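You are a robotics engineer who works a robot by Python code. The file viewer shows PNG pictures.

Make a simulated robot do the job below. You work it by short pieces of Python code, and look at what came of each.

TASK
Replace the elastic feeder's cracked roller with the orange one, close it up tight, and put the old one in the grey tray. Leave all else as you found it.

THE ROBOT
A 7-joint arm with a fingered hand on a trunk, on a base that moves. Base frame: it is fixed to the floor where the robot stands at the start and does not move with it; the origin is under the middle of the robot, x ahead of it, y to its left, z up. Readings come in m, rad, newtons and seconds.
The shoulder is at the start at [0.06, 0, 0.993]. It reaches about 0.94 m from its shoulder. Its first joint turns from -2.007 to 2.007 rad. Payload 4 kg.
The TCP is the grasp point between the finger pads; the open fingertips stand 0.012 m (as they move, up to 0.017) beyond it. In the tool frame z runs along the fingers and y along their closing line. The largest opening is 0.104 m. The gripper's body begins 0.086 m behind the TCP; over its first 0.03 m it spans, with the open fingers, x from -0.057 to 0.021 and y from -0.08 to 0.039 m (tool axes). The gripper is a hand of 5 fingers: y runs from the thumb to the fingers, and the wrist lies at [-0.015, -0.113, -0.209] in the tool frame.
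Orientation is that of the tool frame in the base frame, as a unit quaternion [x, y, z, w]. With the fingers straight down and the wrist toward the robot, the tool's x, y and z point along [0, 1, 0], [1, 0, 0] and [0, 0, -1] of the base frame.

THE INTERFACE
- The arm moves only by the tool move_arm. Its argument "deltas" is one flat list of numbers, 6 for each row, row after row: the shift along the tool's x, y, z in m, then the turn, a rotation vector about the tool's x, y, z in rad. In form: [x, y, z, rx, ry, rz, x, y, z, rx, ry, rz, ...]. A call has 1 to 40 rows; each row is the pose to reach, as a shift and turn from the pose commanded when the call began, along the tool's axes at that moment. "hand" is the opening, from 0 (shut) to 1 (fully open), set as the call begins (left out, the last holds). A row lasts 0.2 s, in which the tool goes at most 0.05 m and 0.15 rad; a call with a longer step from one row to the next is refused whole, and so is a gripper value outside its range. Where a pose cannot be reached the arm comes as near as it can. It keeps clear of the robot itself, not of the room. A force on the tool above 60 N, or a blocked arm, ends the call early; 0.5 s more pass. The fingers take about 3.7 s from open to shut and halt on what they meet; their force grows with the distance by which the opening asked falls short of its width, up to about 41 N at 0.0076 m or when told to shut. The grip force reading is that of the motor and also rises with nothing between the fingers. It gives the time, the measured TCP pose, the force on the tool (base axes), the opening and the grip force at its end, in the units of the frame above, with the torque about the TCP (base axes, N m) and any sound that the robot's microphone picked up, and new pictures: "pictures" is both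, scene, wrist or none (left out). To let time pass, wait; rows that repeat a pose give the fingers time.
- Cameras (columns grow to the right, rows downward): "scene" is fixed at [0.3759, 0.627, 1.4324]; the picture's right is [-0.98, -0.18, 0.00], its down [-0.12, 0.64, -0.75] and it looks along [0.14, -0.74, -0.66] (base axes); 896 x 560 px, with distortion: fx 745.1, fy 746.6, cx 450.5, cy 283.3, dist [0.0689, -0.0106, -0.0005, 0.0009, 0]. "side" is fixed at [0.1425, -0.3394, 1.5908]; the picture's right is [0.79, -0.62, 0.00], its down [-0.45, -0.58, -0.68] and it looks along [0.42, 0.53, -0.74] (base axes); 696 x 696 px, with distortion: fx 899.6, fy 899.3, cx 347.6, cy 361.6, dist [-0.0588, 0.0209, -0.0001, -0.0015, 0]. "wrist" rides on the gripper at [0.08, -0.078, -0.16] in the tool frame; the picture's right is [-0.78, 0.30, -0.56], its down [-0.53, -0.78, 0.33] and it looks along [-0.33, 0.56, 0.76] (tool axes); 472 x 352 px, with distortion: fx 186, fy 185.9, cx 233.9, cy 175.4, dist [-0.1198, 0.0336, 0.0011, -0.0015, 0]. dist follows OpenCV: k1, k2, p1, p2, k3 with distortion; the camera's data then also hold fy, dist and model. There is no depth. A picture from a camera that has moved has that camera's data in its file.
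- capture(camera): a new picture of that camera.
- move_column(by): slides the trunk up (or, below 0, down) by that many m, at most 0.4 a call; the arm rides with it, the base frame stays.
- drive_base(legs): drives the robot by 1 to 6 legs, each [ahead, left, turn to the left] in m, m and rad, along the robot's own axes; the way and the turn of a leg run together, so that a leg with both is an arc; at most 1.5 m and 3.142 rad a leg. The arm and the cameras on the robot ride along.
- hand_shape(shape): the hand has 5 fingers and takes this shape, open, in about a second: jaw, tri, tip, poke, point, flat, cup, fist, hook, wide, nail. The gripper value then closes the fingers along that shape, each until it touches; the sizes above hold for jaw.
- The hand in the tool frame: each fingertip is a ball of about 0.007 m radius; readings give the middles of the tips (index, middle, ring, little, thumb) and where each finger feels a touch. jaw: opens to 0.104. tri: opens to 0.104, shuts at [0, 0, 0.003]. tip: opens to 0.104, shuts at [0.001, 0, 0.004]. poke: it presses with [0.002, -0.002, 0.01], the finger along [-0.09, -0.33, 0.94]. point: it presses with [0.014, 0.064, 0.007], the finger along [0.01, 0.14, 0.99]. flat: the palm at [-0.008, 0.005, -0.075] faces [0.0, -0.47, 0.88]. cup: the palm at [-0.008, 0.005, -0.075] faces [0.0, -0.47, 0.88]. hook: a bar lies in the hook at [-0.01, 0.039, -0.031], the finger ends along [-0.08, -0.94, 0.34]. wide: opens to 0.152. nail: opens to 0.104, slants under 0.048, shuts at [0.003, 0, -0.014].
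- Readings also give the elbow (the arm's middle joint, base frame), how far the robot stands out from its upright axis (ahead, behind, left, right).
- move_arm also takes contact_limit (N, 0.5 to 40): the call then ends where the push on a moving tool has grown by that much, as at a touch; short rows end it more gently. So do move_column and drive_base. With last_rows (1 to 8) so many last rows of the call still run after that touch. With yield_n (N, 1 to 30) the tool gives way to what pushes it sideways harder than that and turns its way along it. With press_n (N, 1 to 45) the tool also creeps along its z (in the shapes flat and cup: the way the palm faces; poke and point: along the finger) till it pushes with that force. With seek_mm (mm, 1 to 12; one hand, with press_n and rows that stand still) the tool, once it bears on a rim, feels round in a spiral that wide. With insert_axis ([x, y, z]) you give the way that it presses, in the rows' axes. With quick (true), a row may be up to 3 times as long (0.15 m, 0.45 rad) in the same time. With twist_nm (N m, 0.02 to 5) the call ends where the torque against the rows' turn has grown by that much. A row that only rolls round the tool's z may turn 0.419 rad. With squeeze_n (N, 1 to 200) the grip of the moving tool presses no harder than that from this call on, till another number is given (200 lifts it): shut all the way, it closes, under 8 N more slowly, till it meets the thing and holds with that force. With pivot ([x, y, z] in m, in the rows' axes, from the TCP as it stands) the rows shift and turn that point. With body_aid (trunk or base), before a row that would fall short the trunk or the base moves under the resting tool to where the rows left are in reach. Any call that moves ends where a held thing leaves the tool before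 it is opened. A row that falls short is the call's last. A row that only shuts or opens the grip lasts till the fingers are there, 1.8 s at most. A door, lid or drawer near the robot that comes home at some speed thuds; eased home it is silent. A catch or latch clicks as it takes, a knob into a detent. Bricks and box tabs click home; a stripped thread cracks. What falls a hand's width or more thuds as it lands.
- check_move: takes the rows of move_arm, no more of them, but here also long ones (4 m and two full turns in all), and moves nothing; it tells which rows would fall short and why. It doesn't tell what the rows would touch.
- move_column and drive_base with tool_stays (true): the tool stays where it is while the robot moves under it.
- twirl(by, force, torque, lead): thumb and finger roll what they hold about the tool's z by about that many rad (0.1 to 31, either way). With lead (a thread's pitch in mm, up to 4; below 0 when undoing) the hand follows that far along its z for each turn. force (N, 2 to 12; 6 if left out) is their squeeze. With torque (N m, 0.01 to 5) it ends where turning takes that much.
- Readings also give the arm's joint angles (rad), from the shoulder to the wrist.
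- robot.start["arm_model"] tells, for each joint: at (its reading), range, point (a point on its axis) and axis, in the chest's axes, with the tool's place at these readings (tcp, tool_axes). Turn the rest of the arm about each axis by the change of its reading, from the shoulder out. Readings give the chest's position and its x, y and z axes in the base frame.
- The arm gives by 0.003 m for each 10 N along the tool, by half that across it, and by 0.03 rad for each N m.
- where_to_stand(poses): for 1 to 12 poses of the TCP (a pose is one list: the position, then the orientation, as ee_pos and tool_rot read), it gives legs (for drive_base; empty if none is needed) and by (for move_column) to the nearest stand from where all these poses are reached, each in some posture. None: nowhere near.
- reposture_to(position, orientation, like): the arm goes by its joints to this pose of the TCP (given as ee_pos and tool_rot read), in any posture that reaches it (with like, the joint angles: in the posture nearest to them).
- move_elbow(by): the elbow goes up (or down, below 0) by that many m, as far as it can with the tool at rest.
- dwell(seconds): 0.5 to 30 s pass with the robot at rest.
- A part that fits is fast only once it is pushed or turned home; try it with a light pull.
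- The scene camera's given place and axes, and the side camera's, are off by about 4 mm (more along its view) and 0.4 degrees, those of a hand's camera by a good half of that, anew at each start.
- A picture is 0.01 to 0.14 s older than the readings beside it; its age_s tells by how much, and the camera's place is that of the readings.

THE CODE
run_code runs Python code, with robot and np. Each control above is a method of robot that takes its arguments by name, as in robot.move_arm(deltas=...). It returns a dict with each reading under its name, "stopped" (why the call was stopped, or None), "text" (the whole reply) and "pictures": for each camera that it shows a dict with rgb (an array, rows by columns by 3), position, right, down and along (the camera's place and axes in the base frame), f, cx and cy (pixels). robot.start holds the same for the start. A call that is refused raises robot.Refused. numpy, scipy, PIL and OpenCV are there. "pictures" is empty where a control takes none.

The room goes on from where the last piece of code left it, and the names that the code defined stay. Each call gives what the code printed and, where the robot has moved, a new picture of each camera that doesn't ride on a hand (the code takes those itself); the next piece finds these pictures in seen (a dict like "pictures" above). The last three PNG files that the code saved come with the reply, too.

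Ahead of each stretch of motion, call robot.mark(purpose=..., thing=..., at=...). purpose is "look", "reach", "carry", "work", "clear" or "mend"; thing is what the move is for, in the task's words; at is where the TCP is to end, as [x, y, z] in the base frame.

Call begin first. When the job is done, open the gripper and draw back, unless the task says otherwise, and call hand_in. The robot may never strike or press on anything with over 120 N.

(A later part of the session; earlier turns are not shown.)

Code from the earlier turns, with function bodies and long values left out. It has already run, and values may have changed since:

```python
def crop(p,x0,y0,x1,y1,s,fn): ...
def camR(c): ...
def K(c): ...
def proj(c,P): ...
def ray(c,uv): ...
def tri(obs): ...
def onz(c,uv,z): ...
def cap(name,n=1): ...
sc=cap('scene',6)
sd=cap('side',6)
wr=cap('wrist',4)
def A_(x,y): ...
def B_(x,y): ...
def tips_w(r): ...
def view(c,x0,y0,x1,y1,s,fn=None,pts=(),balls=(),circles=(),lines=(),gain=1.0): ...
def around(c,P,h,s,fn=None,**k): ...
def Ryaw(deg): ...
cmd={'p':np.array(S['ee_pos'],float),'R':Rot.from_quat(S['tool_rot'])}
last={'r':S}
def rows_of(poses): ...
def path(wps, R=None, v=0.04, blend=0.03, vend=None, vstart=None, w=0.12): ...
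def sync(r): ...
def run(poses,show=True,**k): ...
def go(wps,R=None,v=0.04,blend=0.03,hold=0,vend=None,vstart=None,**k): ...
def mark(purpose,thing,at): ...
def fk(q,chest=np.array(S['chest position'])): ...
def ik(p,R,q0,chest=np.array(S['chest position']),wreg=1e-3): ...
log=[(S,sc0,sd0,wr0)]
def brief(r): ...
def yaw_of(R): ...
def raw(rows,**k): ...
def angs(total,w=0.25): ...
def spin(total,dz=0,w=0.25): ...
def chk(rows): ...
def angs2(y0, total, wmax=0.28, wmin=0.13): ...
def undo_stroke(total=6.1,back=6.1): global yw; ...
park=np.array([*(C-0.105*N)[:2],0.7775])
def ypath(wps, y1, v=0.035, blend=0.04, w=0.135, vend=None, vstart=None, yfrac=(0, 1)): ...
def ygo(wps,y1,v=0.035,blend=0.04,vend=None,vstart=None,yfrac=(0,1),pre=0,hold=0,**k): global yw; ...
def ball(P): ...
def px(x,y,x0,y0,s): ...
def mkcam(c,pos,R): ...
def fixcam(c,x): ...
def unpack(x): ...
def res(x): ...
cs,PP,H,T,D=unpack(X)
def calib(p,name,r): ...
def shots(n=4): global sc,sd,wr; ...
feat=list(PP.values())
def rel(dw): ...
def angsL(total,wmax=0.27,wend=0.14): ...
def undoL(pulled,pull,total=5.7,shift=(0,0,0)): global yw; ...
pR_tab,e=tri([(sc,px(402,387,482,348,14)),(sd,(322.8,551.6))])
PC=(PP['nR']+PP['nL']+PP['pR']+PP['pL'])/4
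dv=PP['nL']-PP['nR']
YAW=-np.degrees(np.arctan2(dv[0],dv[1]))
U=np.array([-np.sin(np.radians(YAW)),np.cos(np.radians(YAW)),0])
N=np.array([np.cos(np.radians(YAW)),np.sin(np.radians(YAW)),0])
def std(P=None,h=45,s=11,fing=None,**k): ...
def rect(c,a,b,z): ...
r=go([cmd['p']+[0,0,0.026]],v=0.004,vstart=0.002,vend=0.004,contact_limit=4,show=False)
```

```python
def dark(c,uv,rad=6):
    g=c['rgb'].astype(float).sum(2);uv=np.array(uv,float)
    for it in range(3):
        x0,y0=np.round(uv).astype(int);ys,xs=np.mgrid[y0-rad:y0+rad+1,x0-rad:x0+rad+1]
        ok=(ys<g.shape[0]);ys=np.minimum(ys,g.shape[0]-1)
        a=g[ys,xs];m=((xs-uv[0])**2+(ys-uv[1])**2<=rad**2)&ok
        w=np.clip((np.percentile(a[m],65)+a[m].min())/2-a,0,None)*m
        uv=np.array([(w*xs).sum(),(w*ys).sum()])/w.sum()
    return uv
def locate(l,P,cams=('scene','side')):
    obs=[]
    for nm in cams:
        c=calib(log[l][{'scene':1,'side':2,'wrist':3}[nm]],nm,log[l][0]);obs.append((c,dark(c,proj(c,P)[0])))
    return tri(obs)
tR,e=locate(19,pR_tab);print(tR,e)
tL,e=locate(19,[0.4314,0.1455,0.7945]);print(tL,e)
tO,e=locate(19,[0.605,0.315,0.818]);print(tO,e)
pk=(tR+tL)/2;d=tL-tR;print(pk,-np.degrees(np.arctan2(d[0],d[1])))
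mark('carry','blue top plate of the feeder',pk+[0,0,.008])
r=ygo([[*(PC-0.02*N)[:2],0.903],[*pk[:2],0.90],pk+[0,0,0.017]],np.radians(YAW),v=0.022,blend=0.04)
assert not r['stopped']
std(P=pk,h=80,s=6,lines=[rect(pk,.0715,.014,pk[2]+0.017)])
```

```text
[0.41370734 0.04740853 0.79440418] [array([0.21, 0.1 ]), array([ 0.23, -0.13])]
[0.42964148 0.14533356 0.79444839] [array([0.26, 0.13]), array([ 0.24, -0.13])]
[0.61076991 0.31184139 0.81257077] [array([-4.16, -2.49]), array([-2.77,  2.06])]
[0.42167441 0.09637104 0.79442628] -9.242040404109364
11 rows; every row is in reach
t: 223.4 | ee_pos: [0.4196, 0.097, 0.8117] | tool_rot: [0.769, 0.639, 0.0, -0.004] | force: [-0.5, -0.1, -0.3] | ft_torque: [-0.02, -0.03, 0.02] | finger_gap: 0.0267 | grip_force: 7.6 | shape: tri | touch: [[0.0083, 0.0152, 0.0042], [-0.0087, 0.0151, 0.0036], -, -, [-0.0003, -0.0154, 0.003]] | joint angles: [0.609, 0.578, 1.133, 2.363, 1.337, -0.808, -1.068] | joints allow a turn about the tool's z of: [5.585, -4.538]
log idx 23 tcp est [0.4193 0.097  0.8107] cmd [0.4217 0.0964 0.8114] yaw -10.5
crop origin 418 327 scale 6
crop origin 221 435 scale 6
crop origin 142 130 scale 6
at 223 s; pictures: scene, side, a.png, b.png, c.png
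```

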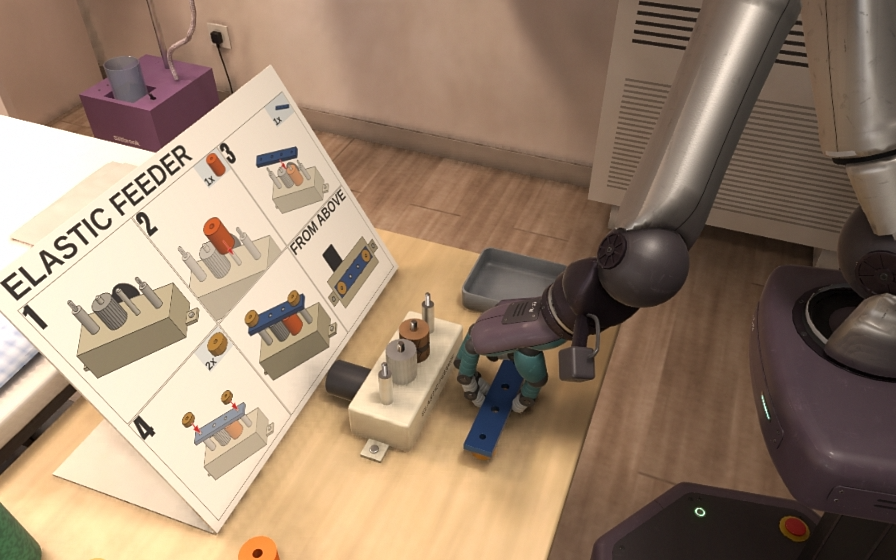

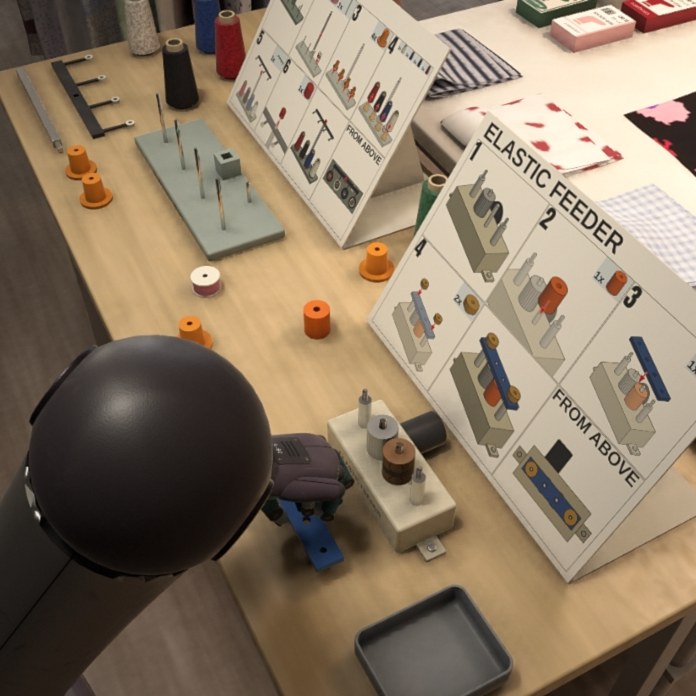

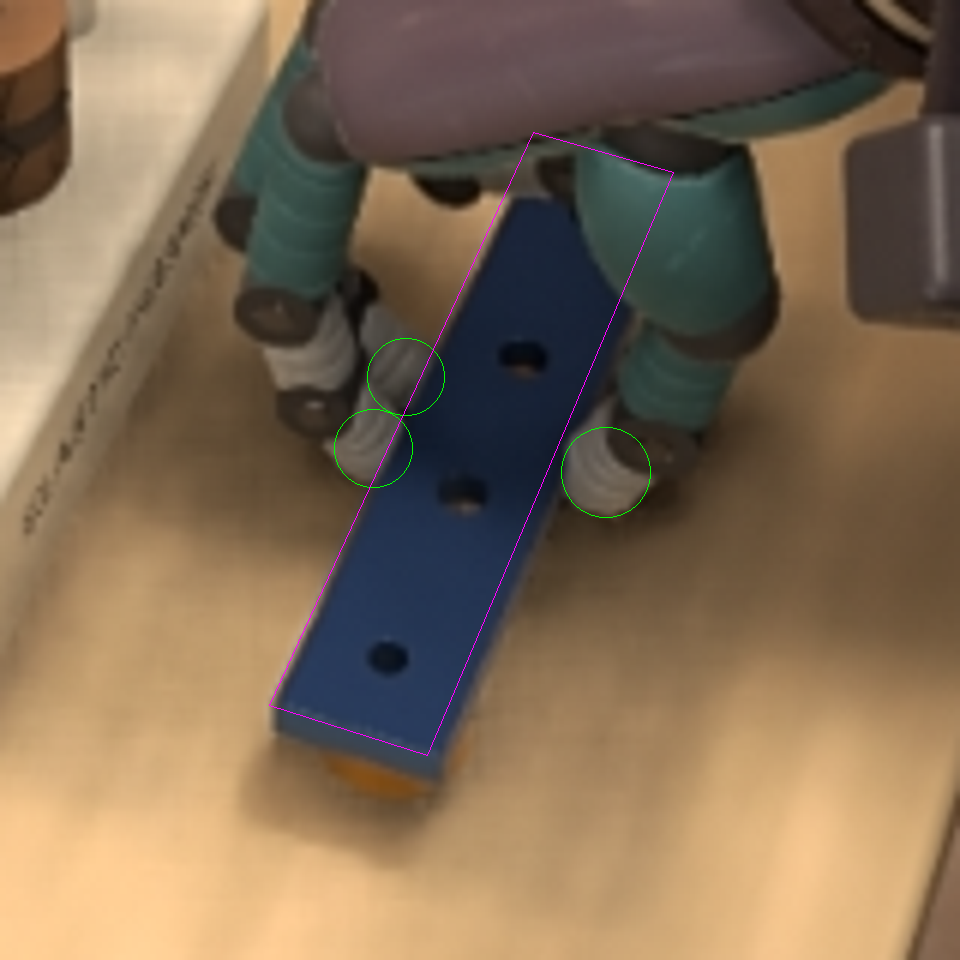

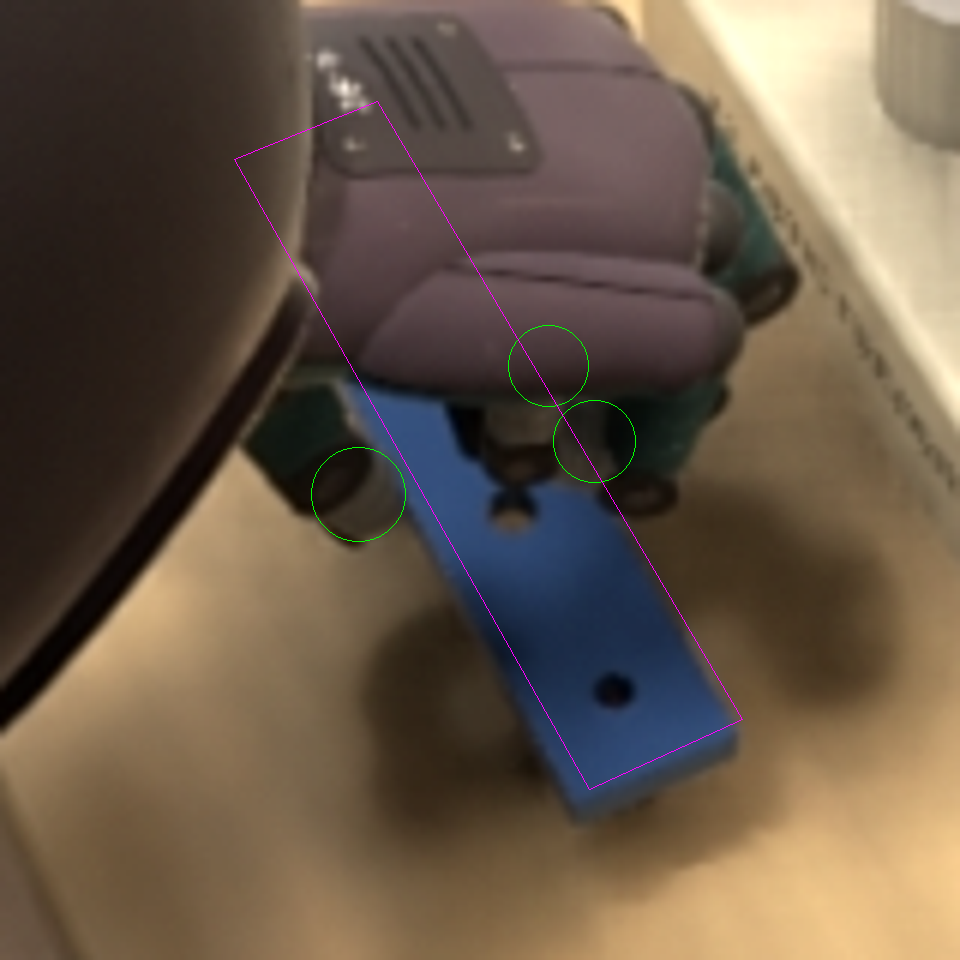

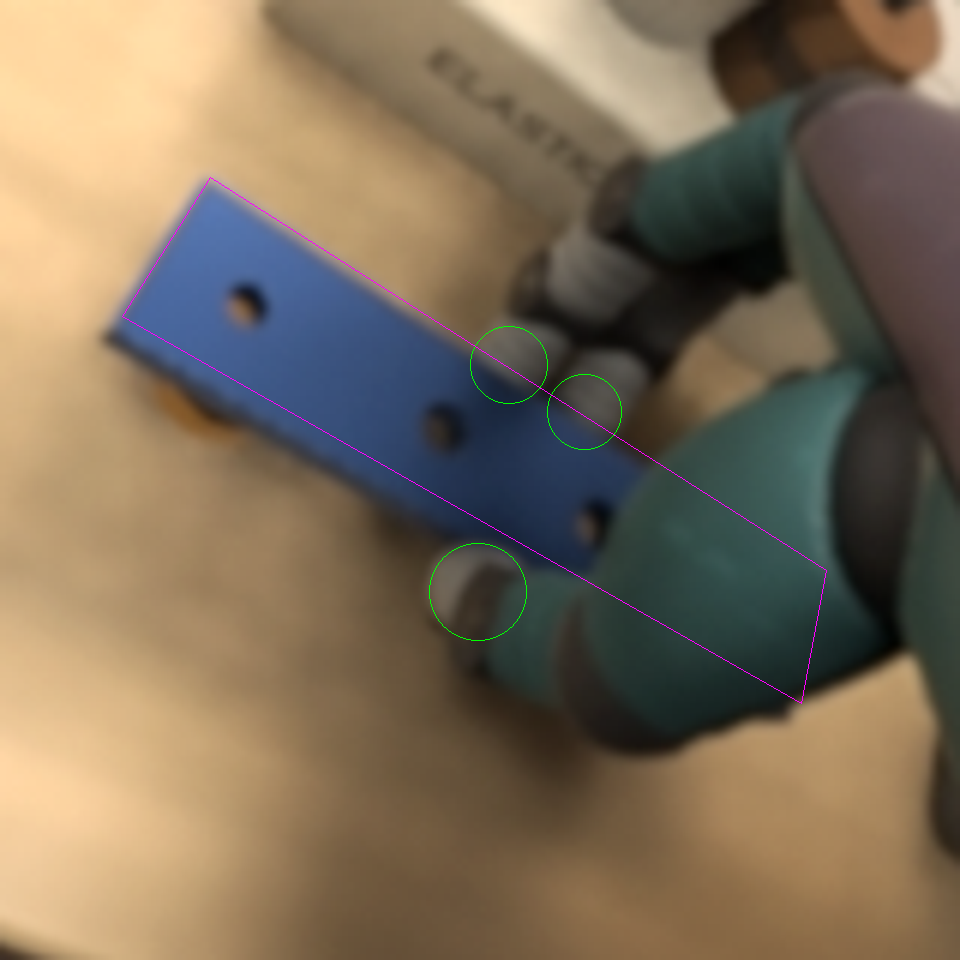

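```python
r=go([cmd['p']+[0.001,0,-0.003],cmd['p']+[0.001,0,-0.011]],v=0.0015,vstart=0.0015,vend=0.001,blend=0.002,contact_limit=1.8,show=False);brief(r)
shots(6)
rc=PP['pR'].copy();rc[2]=0.861
cir=[(rc,.016),(rc-[0,0,.038],.016)]
st=[np.array([*PP[k][:2],0.881]) for k in ('nR','nL')]
around(sc,PC-[0,0,.02],70,8,'a.png',circles=cir,pts=st+feat[2:])
around(sd,PC-[0,0,.02],70,8,'b.png',circles=cir,pts=st+feat[2:],gain=1.3)
around(sc,pk,70,7,'c.png')
tO,e=tri([(sc,dark(sc,px(460,587,200,480,8),7)),(sd,dark(sd,px(832,445,150,220,5)))]);print(tO,e,dark(sc,px(460,587,200,480,8),7),px(460,587,200,480,8))
```

```text
t: 225.7 | ee_pos: [0.4228, 0.0969, 0.8018] | tool_rot: [0.769, 0.639, -0.001, -0.003] | force: [-0.1, -0.1, 0.3] | ft_torque: [0.0, -0.02, -0.01] | finger_gap: 0.0262 | grip_force: 7.4 | shape: tri | touch: [[0.0088, 0.0152, 0.0039], [-0.0095, 0.0145, 0.0029], -, -, [-0.0002, -0.0158, 0.0024]] | joint angles: [0.578, 0.616, 1.098, 2.358, 1.29, -0.829, -1.038] | joints allow a turn about the tool's z of: [5.585, -4.538] | stopped in row 8: the force on the tool changed by as much as was asked; the commanded pose now lies on the row's line, as far along as the tool got
log idx 24 tcp est [0.4231 0.0966 0.8011] cmd [0.4228 0.0969 0.8018] yaw -10.5
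crop origin 338 275 scale 8
crop origin 320 374 scale 8
crop origin 428 337 scale 7
[0.60507655 0.31542566 0.81684208] [array([-0.25, -0.14]), array([-0.16,  0.12])] [257.18889746 552.9738958 ] (257.0625, 552.9375)
at 226 s; pictures: scene, side, a.png, b.png, c.png
```

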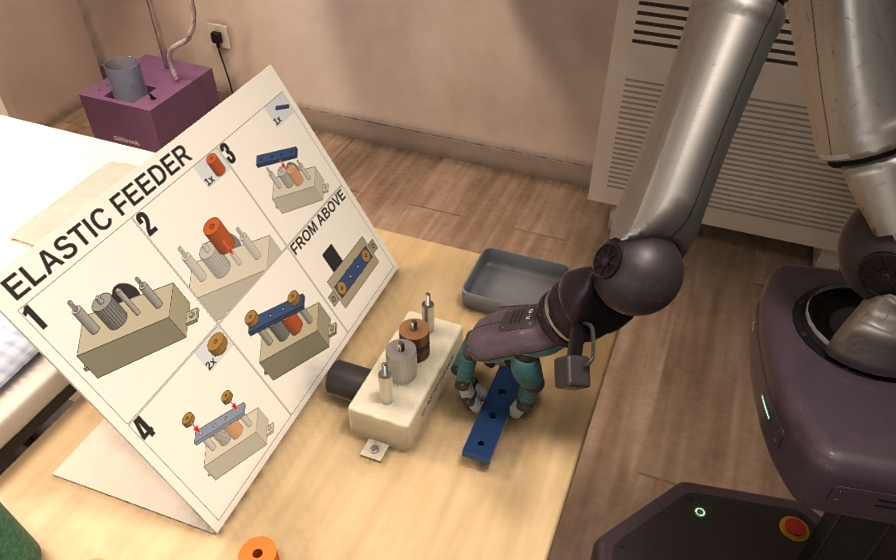

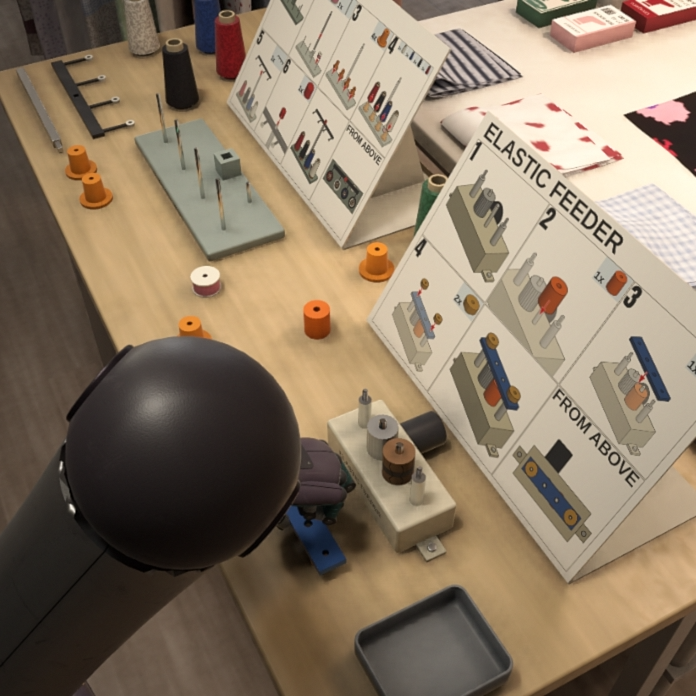

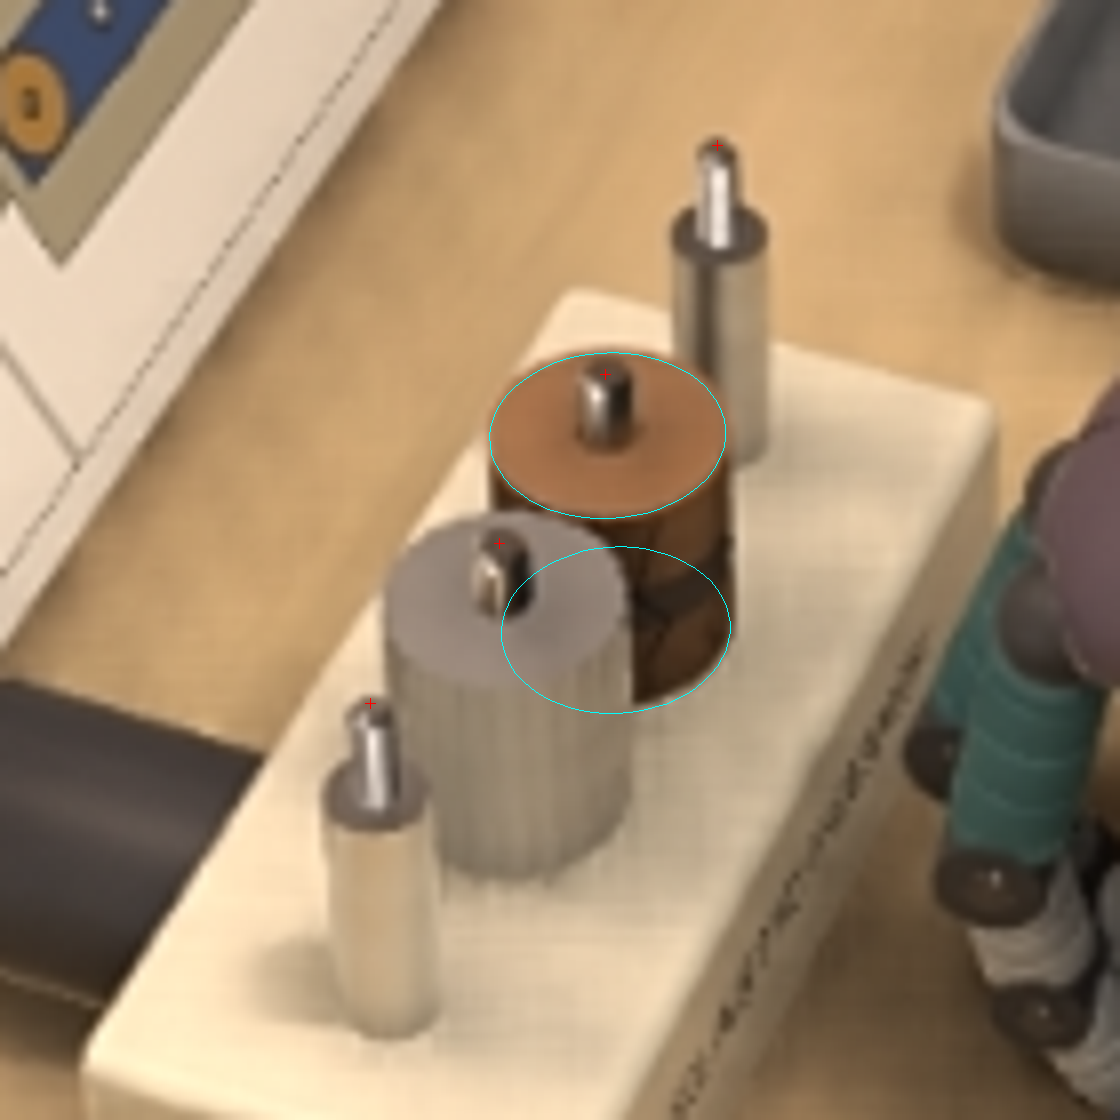

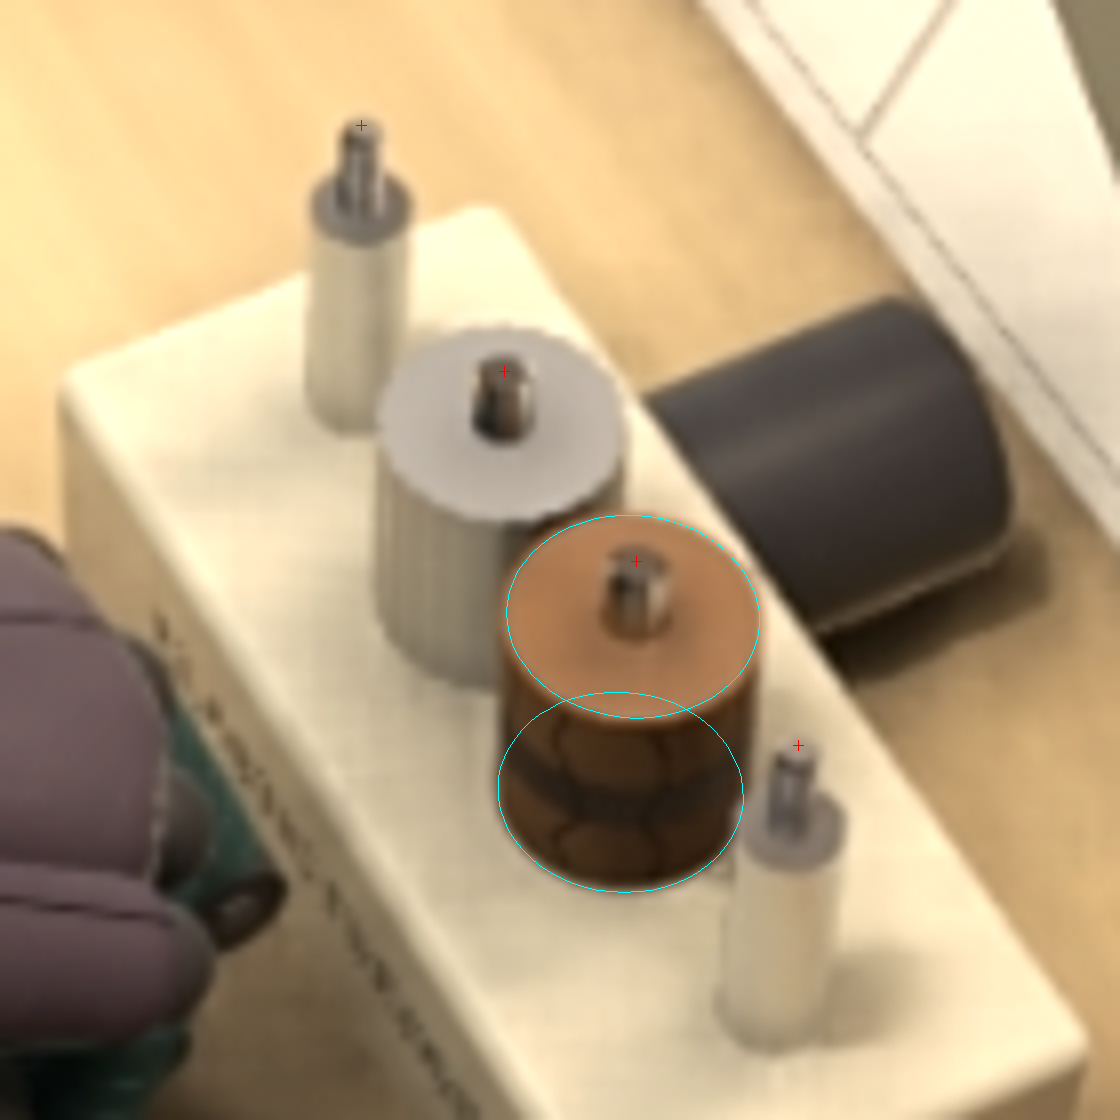

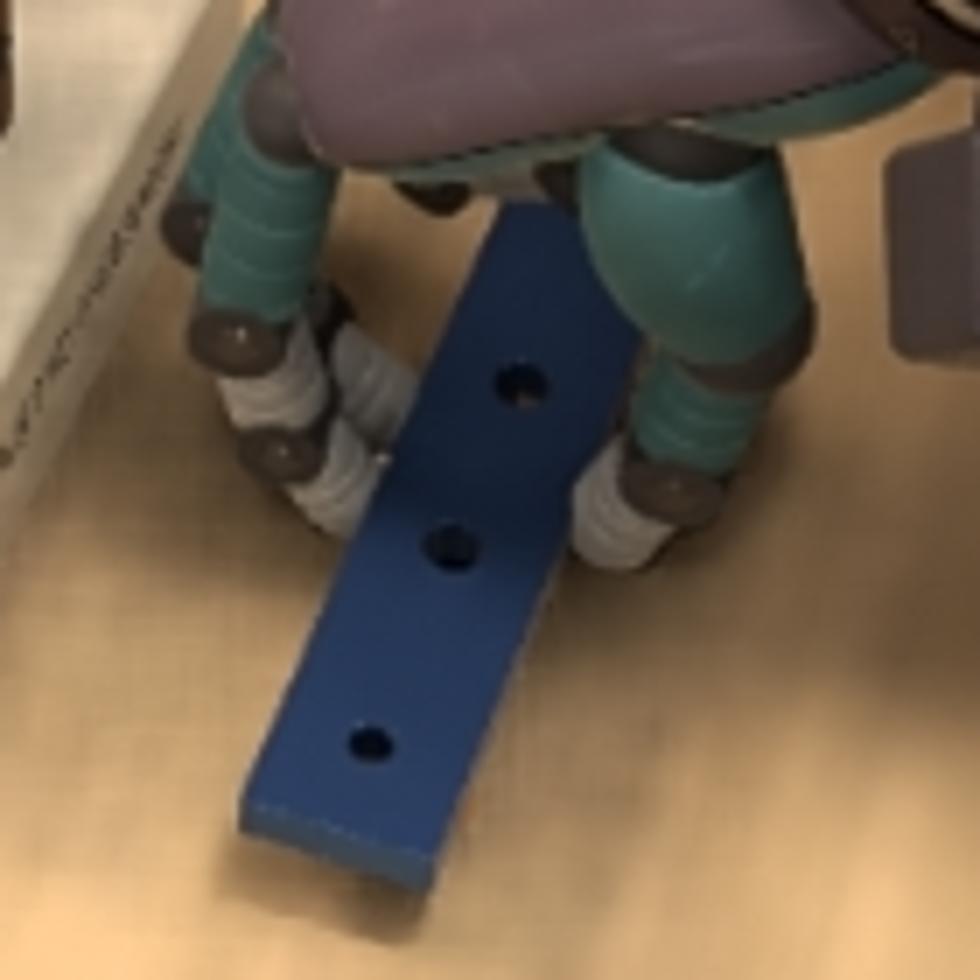

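```python
def tool_of(l):
    w=calib(log[l][3],'wrist',log[l][0]);return w['tcp'],w['R']
t,R=tool_of(19)
def hitx(c,uv,x):
    o=R.inv().apply(c['position']-t);d=R.inv().apply(ray(c,uv));return (o+d*(x-o[0])/d[0]).round(4)
for x in (-0.024,-0.028):
    print('ring',hitx(sc,px(388,42,327,252,6),x),hitx(sc,px(525,75,327,252,6),x))
for x in (-0.038,-0.044):
    print('little',hitx(sd,px(740,352,311,352,6),x),hitx(sd,px(605,342,311,352,6),x))
for uv in [(464,288),(551,314),(570,268),(487,249)]: print(onz(sc,uv,0.806).round(3))
c=calib(log[19][1],'scene',None);view(c,450,235,590,340,7,'a.png')
c=calib(log[19][2],'side',None);view(c,340,570,530,696,6,'b.png',gain=1.5)
```

```text
ring [-0.024   0.0267 -0.0355] [-0.024   0.0011 -0.036 ]
ring [-0.028   0.0287 -0.0319] [-0.028   0.0029 -0.0324]
little [-0.038   0.0234 -0.0259] [-0.038  -0.0023 -0.0427]
little [-0.044   0.019  -0.0349] [-0.044  -0.0063 -0.0515]
[ 0.489 -0.077  0.806]
[ 0.377 -0.05   0.806]
[ 0.361 -0.142  0.806]
[ 0.473 -0.161  0.806]
at 226 s; pictures: a.png, b.png
```

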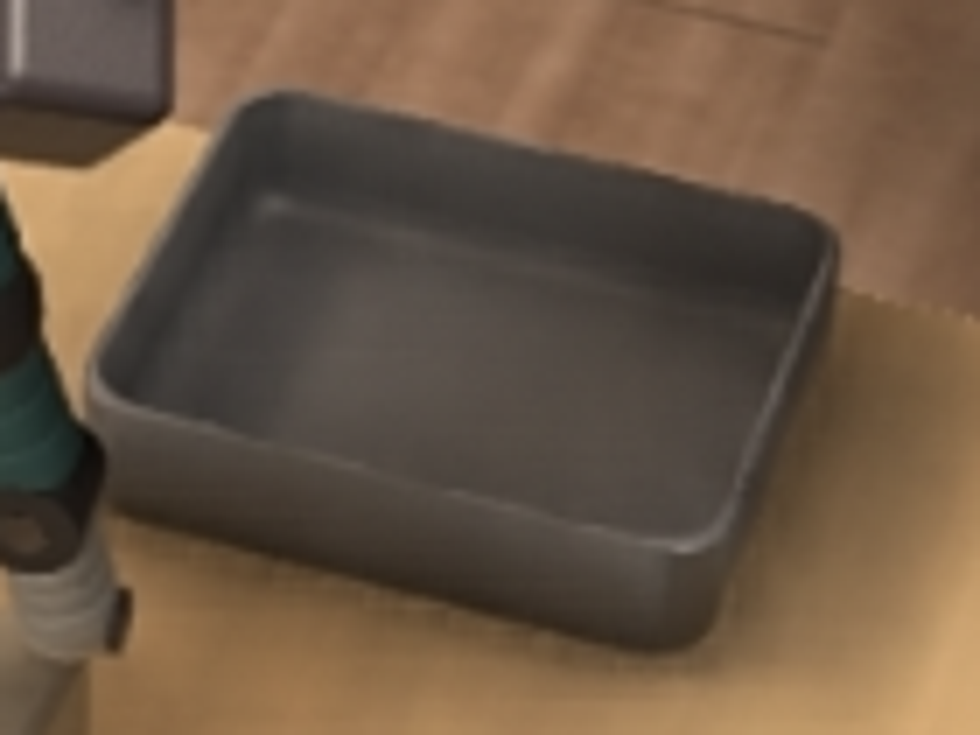

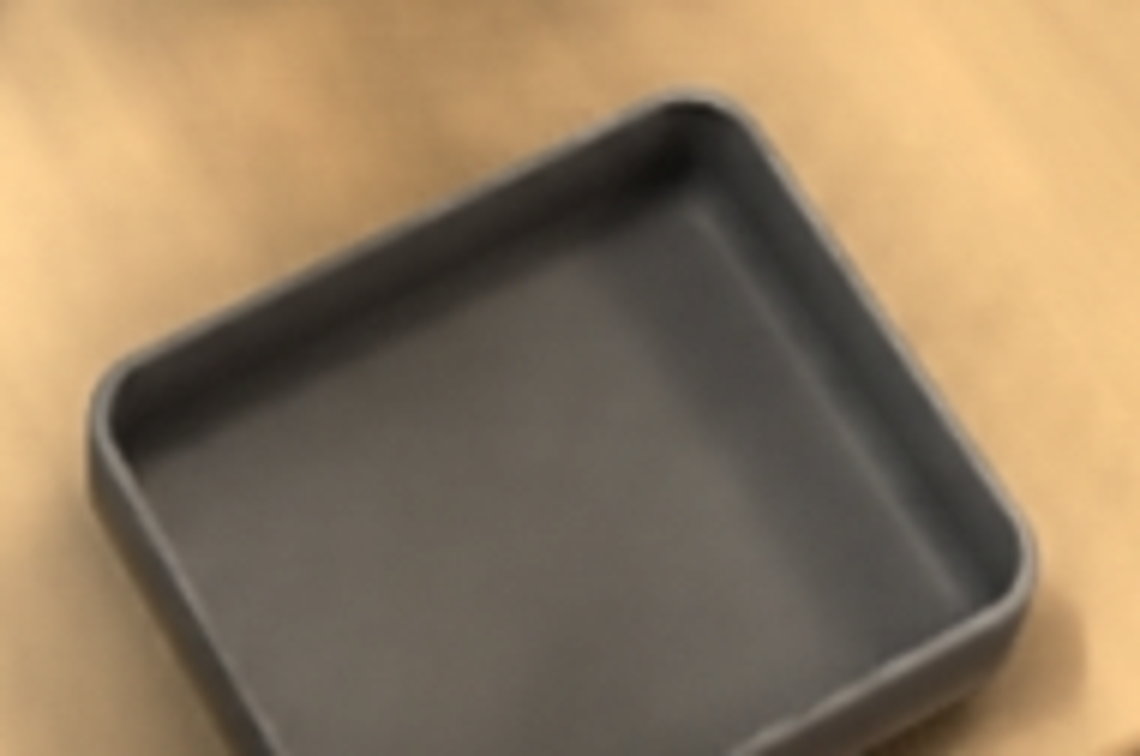

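```python
parkP=cmd['p'].copy()
mark('clear','blue top plate of the feeder',cmd['p'])
raw([[0]*6],hand=0.44)
gR=np.array([*(PP['pR']-0.0008*N)[:2],0.8555])
mark('reach','cracked roller',gR)
r=ygo([cmd['p']+[0,0,0.105],[*gR[:2],0.908],gR],np.radians(YAW),v=0.022,blend=0.04,vend=0.004)
std(P=rc,h=55,s=9,circles=cir)
around(sc,pk,70,7,'b.png')
```

```text
t: 227.2 | ee_pos: [0.4228, 0.097, 0.8018] | tool_rot: [0.769, 0.639, -0.001, -0.003] | force: [-0.3, -0.6, 0.0] | mean force: [0.07, 0.07, -0.07] | ft_torque: [-0.01, -0.01, 0.0] | finger_gap: 0.0458 | grip_force: 0.1 | shape: tri | joint angles: [0.578, 0.616, 1.098, 2.358, 1.29, -0.829, -1.038] | joints allow a turn about the tool's z of: [5.585, -4.538]
13 rows; every row is in reach
t: 230.3 | ee_pos: [0.5195, 0.0585, 0.8567] | tool_rot: [0.769, 0.639, 0.003, -0.001] | force: [0.0, 0.6, -0.9] | ft_torque: [0.0, 0.02, 0.0] | finger_gap: 0.0458 | grip_force: 0.0 | shape: tri | joint angles: [0.728, 0.609, 1.122, 2.077, 1.557, -0.712, -1.532] | joints allow a turn about the tool's z of: [5.585, -0.873]
log idx 25 tcp est [0.5199 0.0588 0.8567] cmd [0.5208 0.0613 0.8555] yaw -10.5
crop origin 359 274 scale 9
crop origin 344 395 scale 9
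crop origin 175 151 scale 9
crop origin 428 337 scale 7
at 230 s; pictures: scene, side, a.png, c.png, b.png
```

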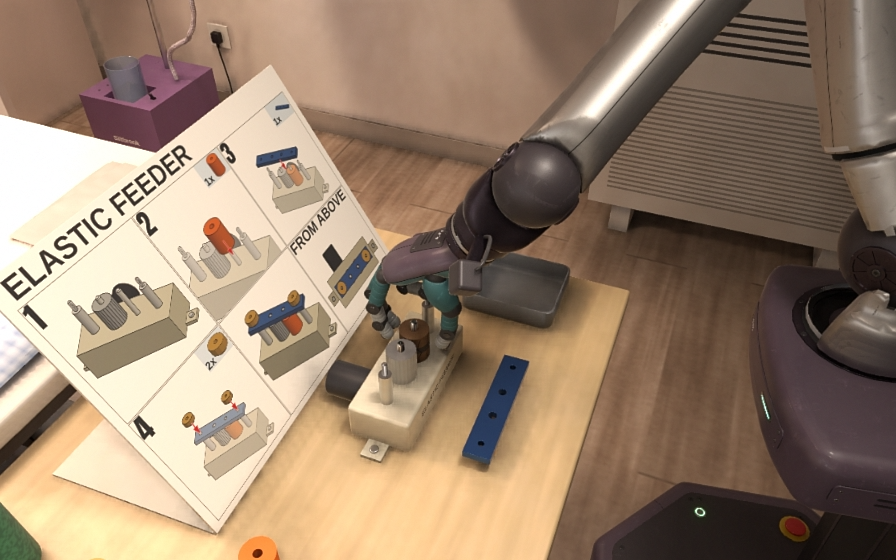

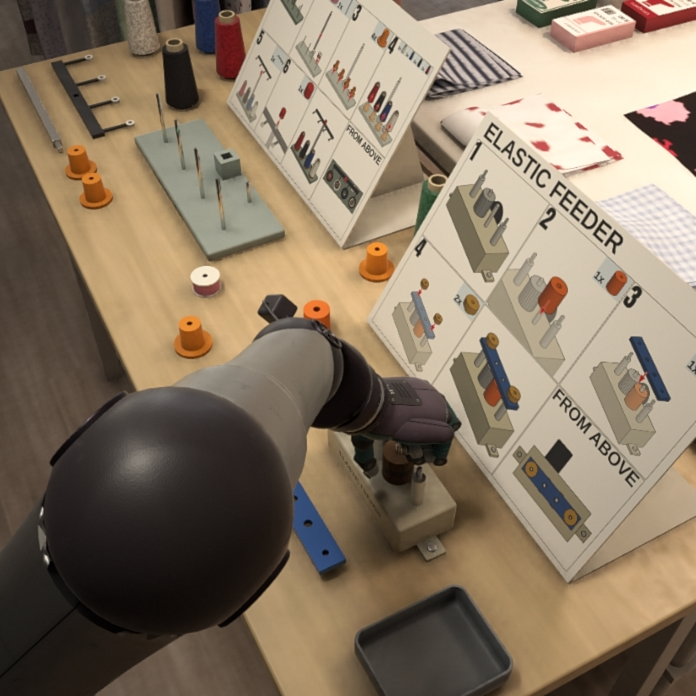

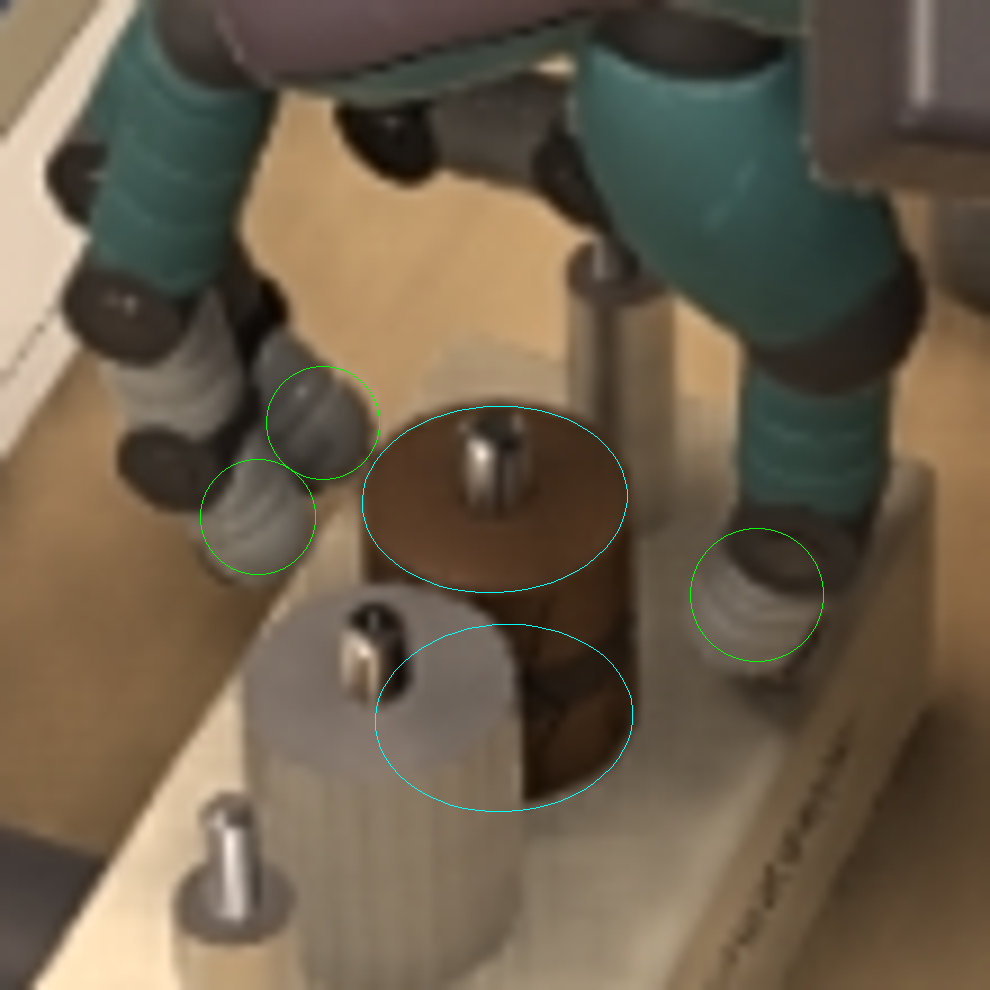

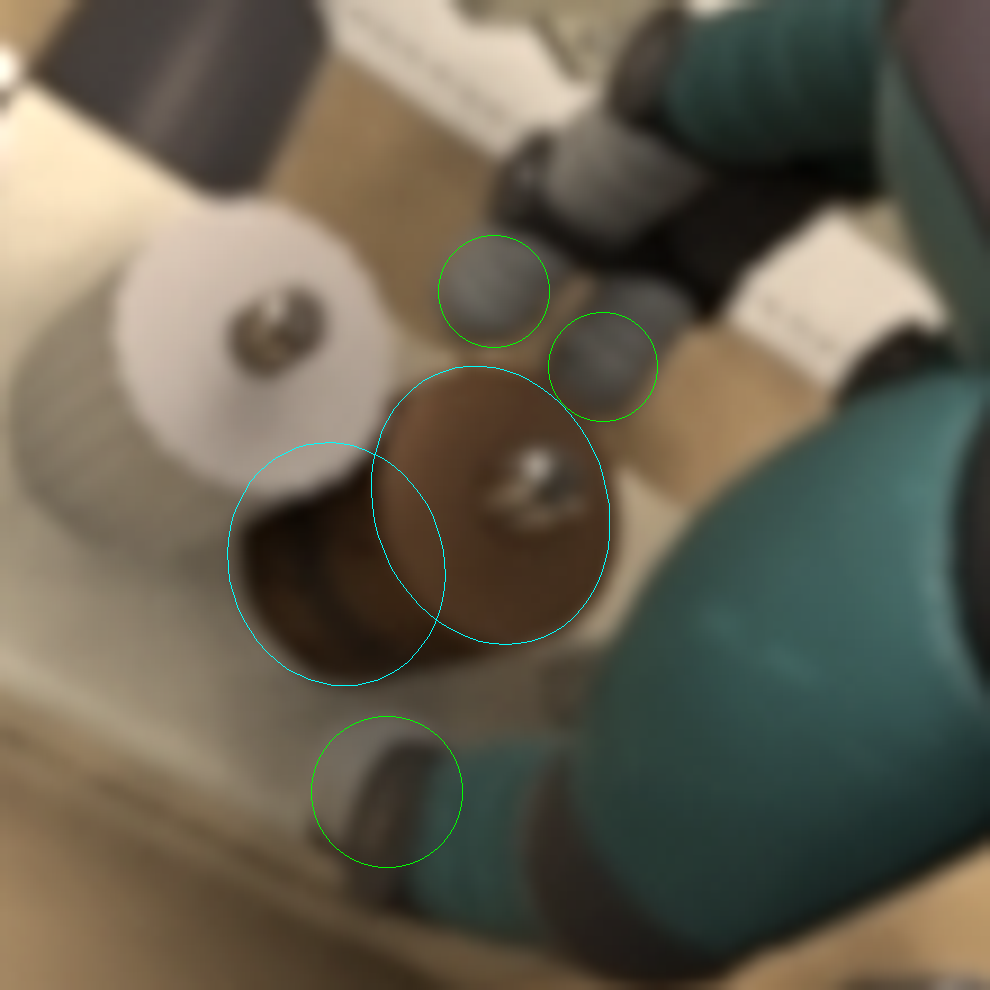

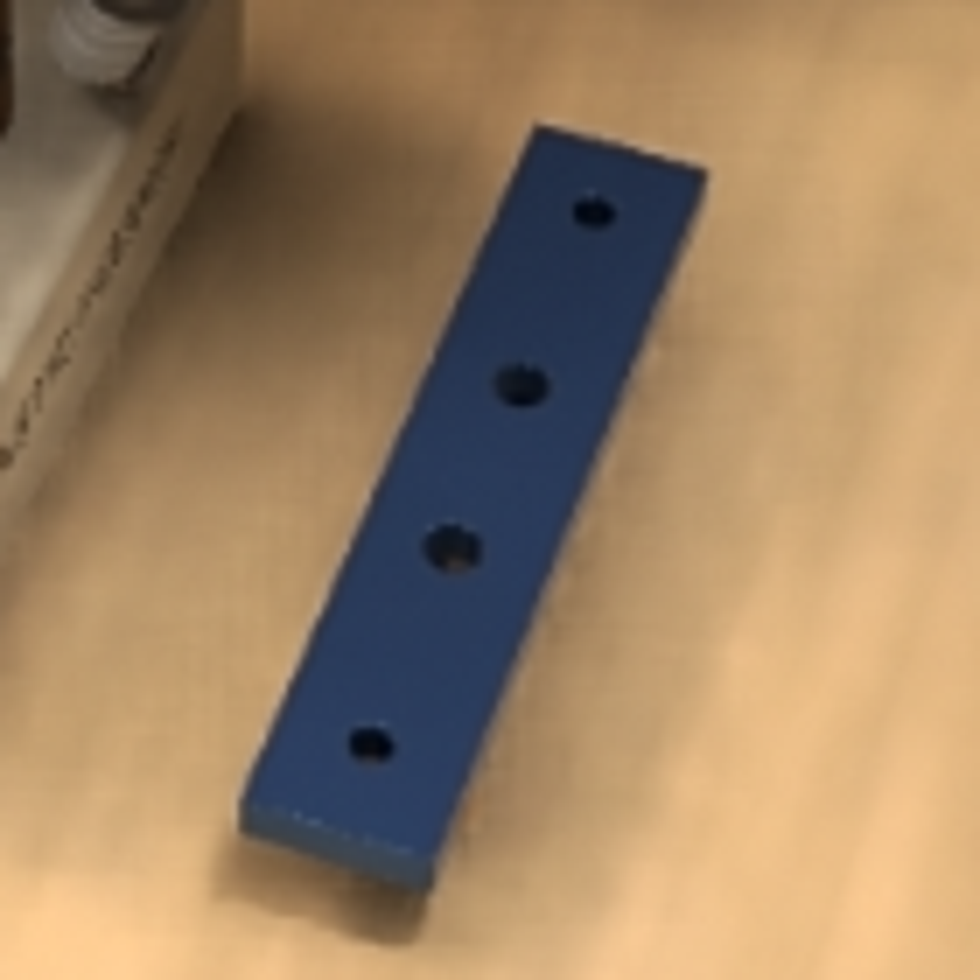

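```python
raw([rel([0.0007,0.0015,0])],hand=0.38)
r=raw([[0]*6],hand=0.0,squeeze_n=7.5)
assert 0.022<r['finger_gap']<0.036 and np.linalg.norm(r['force'])<5
shots();gripRoll=cmd['p'].copy()
tray=np.array([0.424,-0.106,0.813])
mark('carry','cracked roller',tray)
r=go([cmd['p']+[0,0,0.056]],v=0.005,vstart=0.002,vend=0.005,contact_limit=4,show=False);brief(r)
up=np.array([0,0,.056])
std(P=rc+[0,0,.035],h=55,s=9,circles=[(rc+up,.0165),(rc+up-[0,0,.0375],.0165)])
```

```text
t: 231.0 | ee_pos: [0.5199, 0.0607, 0.8563] | tool_rot: [0.769, 0.639, 0.003, -0.001] | force: [-0.1, 0.5, -0.5] | ft_torque: [0.0, 0.0, -0.02] | finger_gap: 0.0402 | grip_force: 0.0 | shape: tri | joint angles: [0.723, 0.611, 1.121, 2.073, 1.559, -0.717, -1.532] | joints allow a turn about the tool's z of: [5.585, -0.873]
t: 232.7 | ee_pos: [0.5202, 0.0607, 0.8564] | tool_rot: [0.769, 0.639, 0.003, -0.001] | force: [1.6, -0.2, 0.4] | mean force: [0.66, 0.09, 0.15] | ft_torque: [0.01, -0.06, 0.01] | finger_gap: 0.025 | grip_force: 5.1 | shape: tri | touch: [[0.0058, 0.0149, 0.0036], [-0.0065, 0.0154, 0.0034], -, -, [0.0001, -0.0149, 0.0033]] | joint angles: [0.723, 0.611, 1.121, 2.073, 1.559, -0.716, -1.531] | joints allow a turn about the tool's z of: [5.585, -0.873]
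log idx 26 tcp est [0.5206 0.0607 0.8566] cmd [0.5215 0.0628 0.8555] yaw -10.5
t: 235.7 | ee_pos: [0.5203, 0.0613, 0.9122] | tool_rot: [0.769, 0.639, 0.003, -0.001] | force: [0.3, 0.5, 0.1] | ft_torque: [0.04, -0.01, -0.02] | finger_gap: 0.0243 | grip_force: 5.5 | shape: tri | touch: [[0.0056, 0.0153, 0.004], [-0.0061, 0.0156, 0.0041], -, -, [0.0007, -0.0159, 0.003]] | joint angles: [0.848, 0.511, 1.276, 2.019, 1.81, -0.745, -1.758] | joints allow a turn about the tool's z of: [5.585, -0.873]
log idx 27 tcp est [0.5206 0.062  0.9121] cmd [0.5215 0.0628 0.9115] yaw -10.5
crop origin 358 250 scale 9
crop origin 345 374 scale 9
crop origin 167 157 scale 9
at 236 s; pictures: scene, side, a.png, b.png, c.png
```

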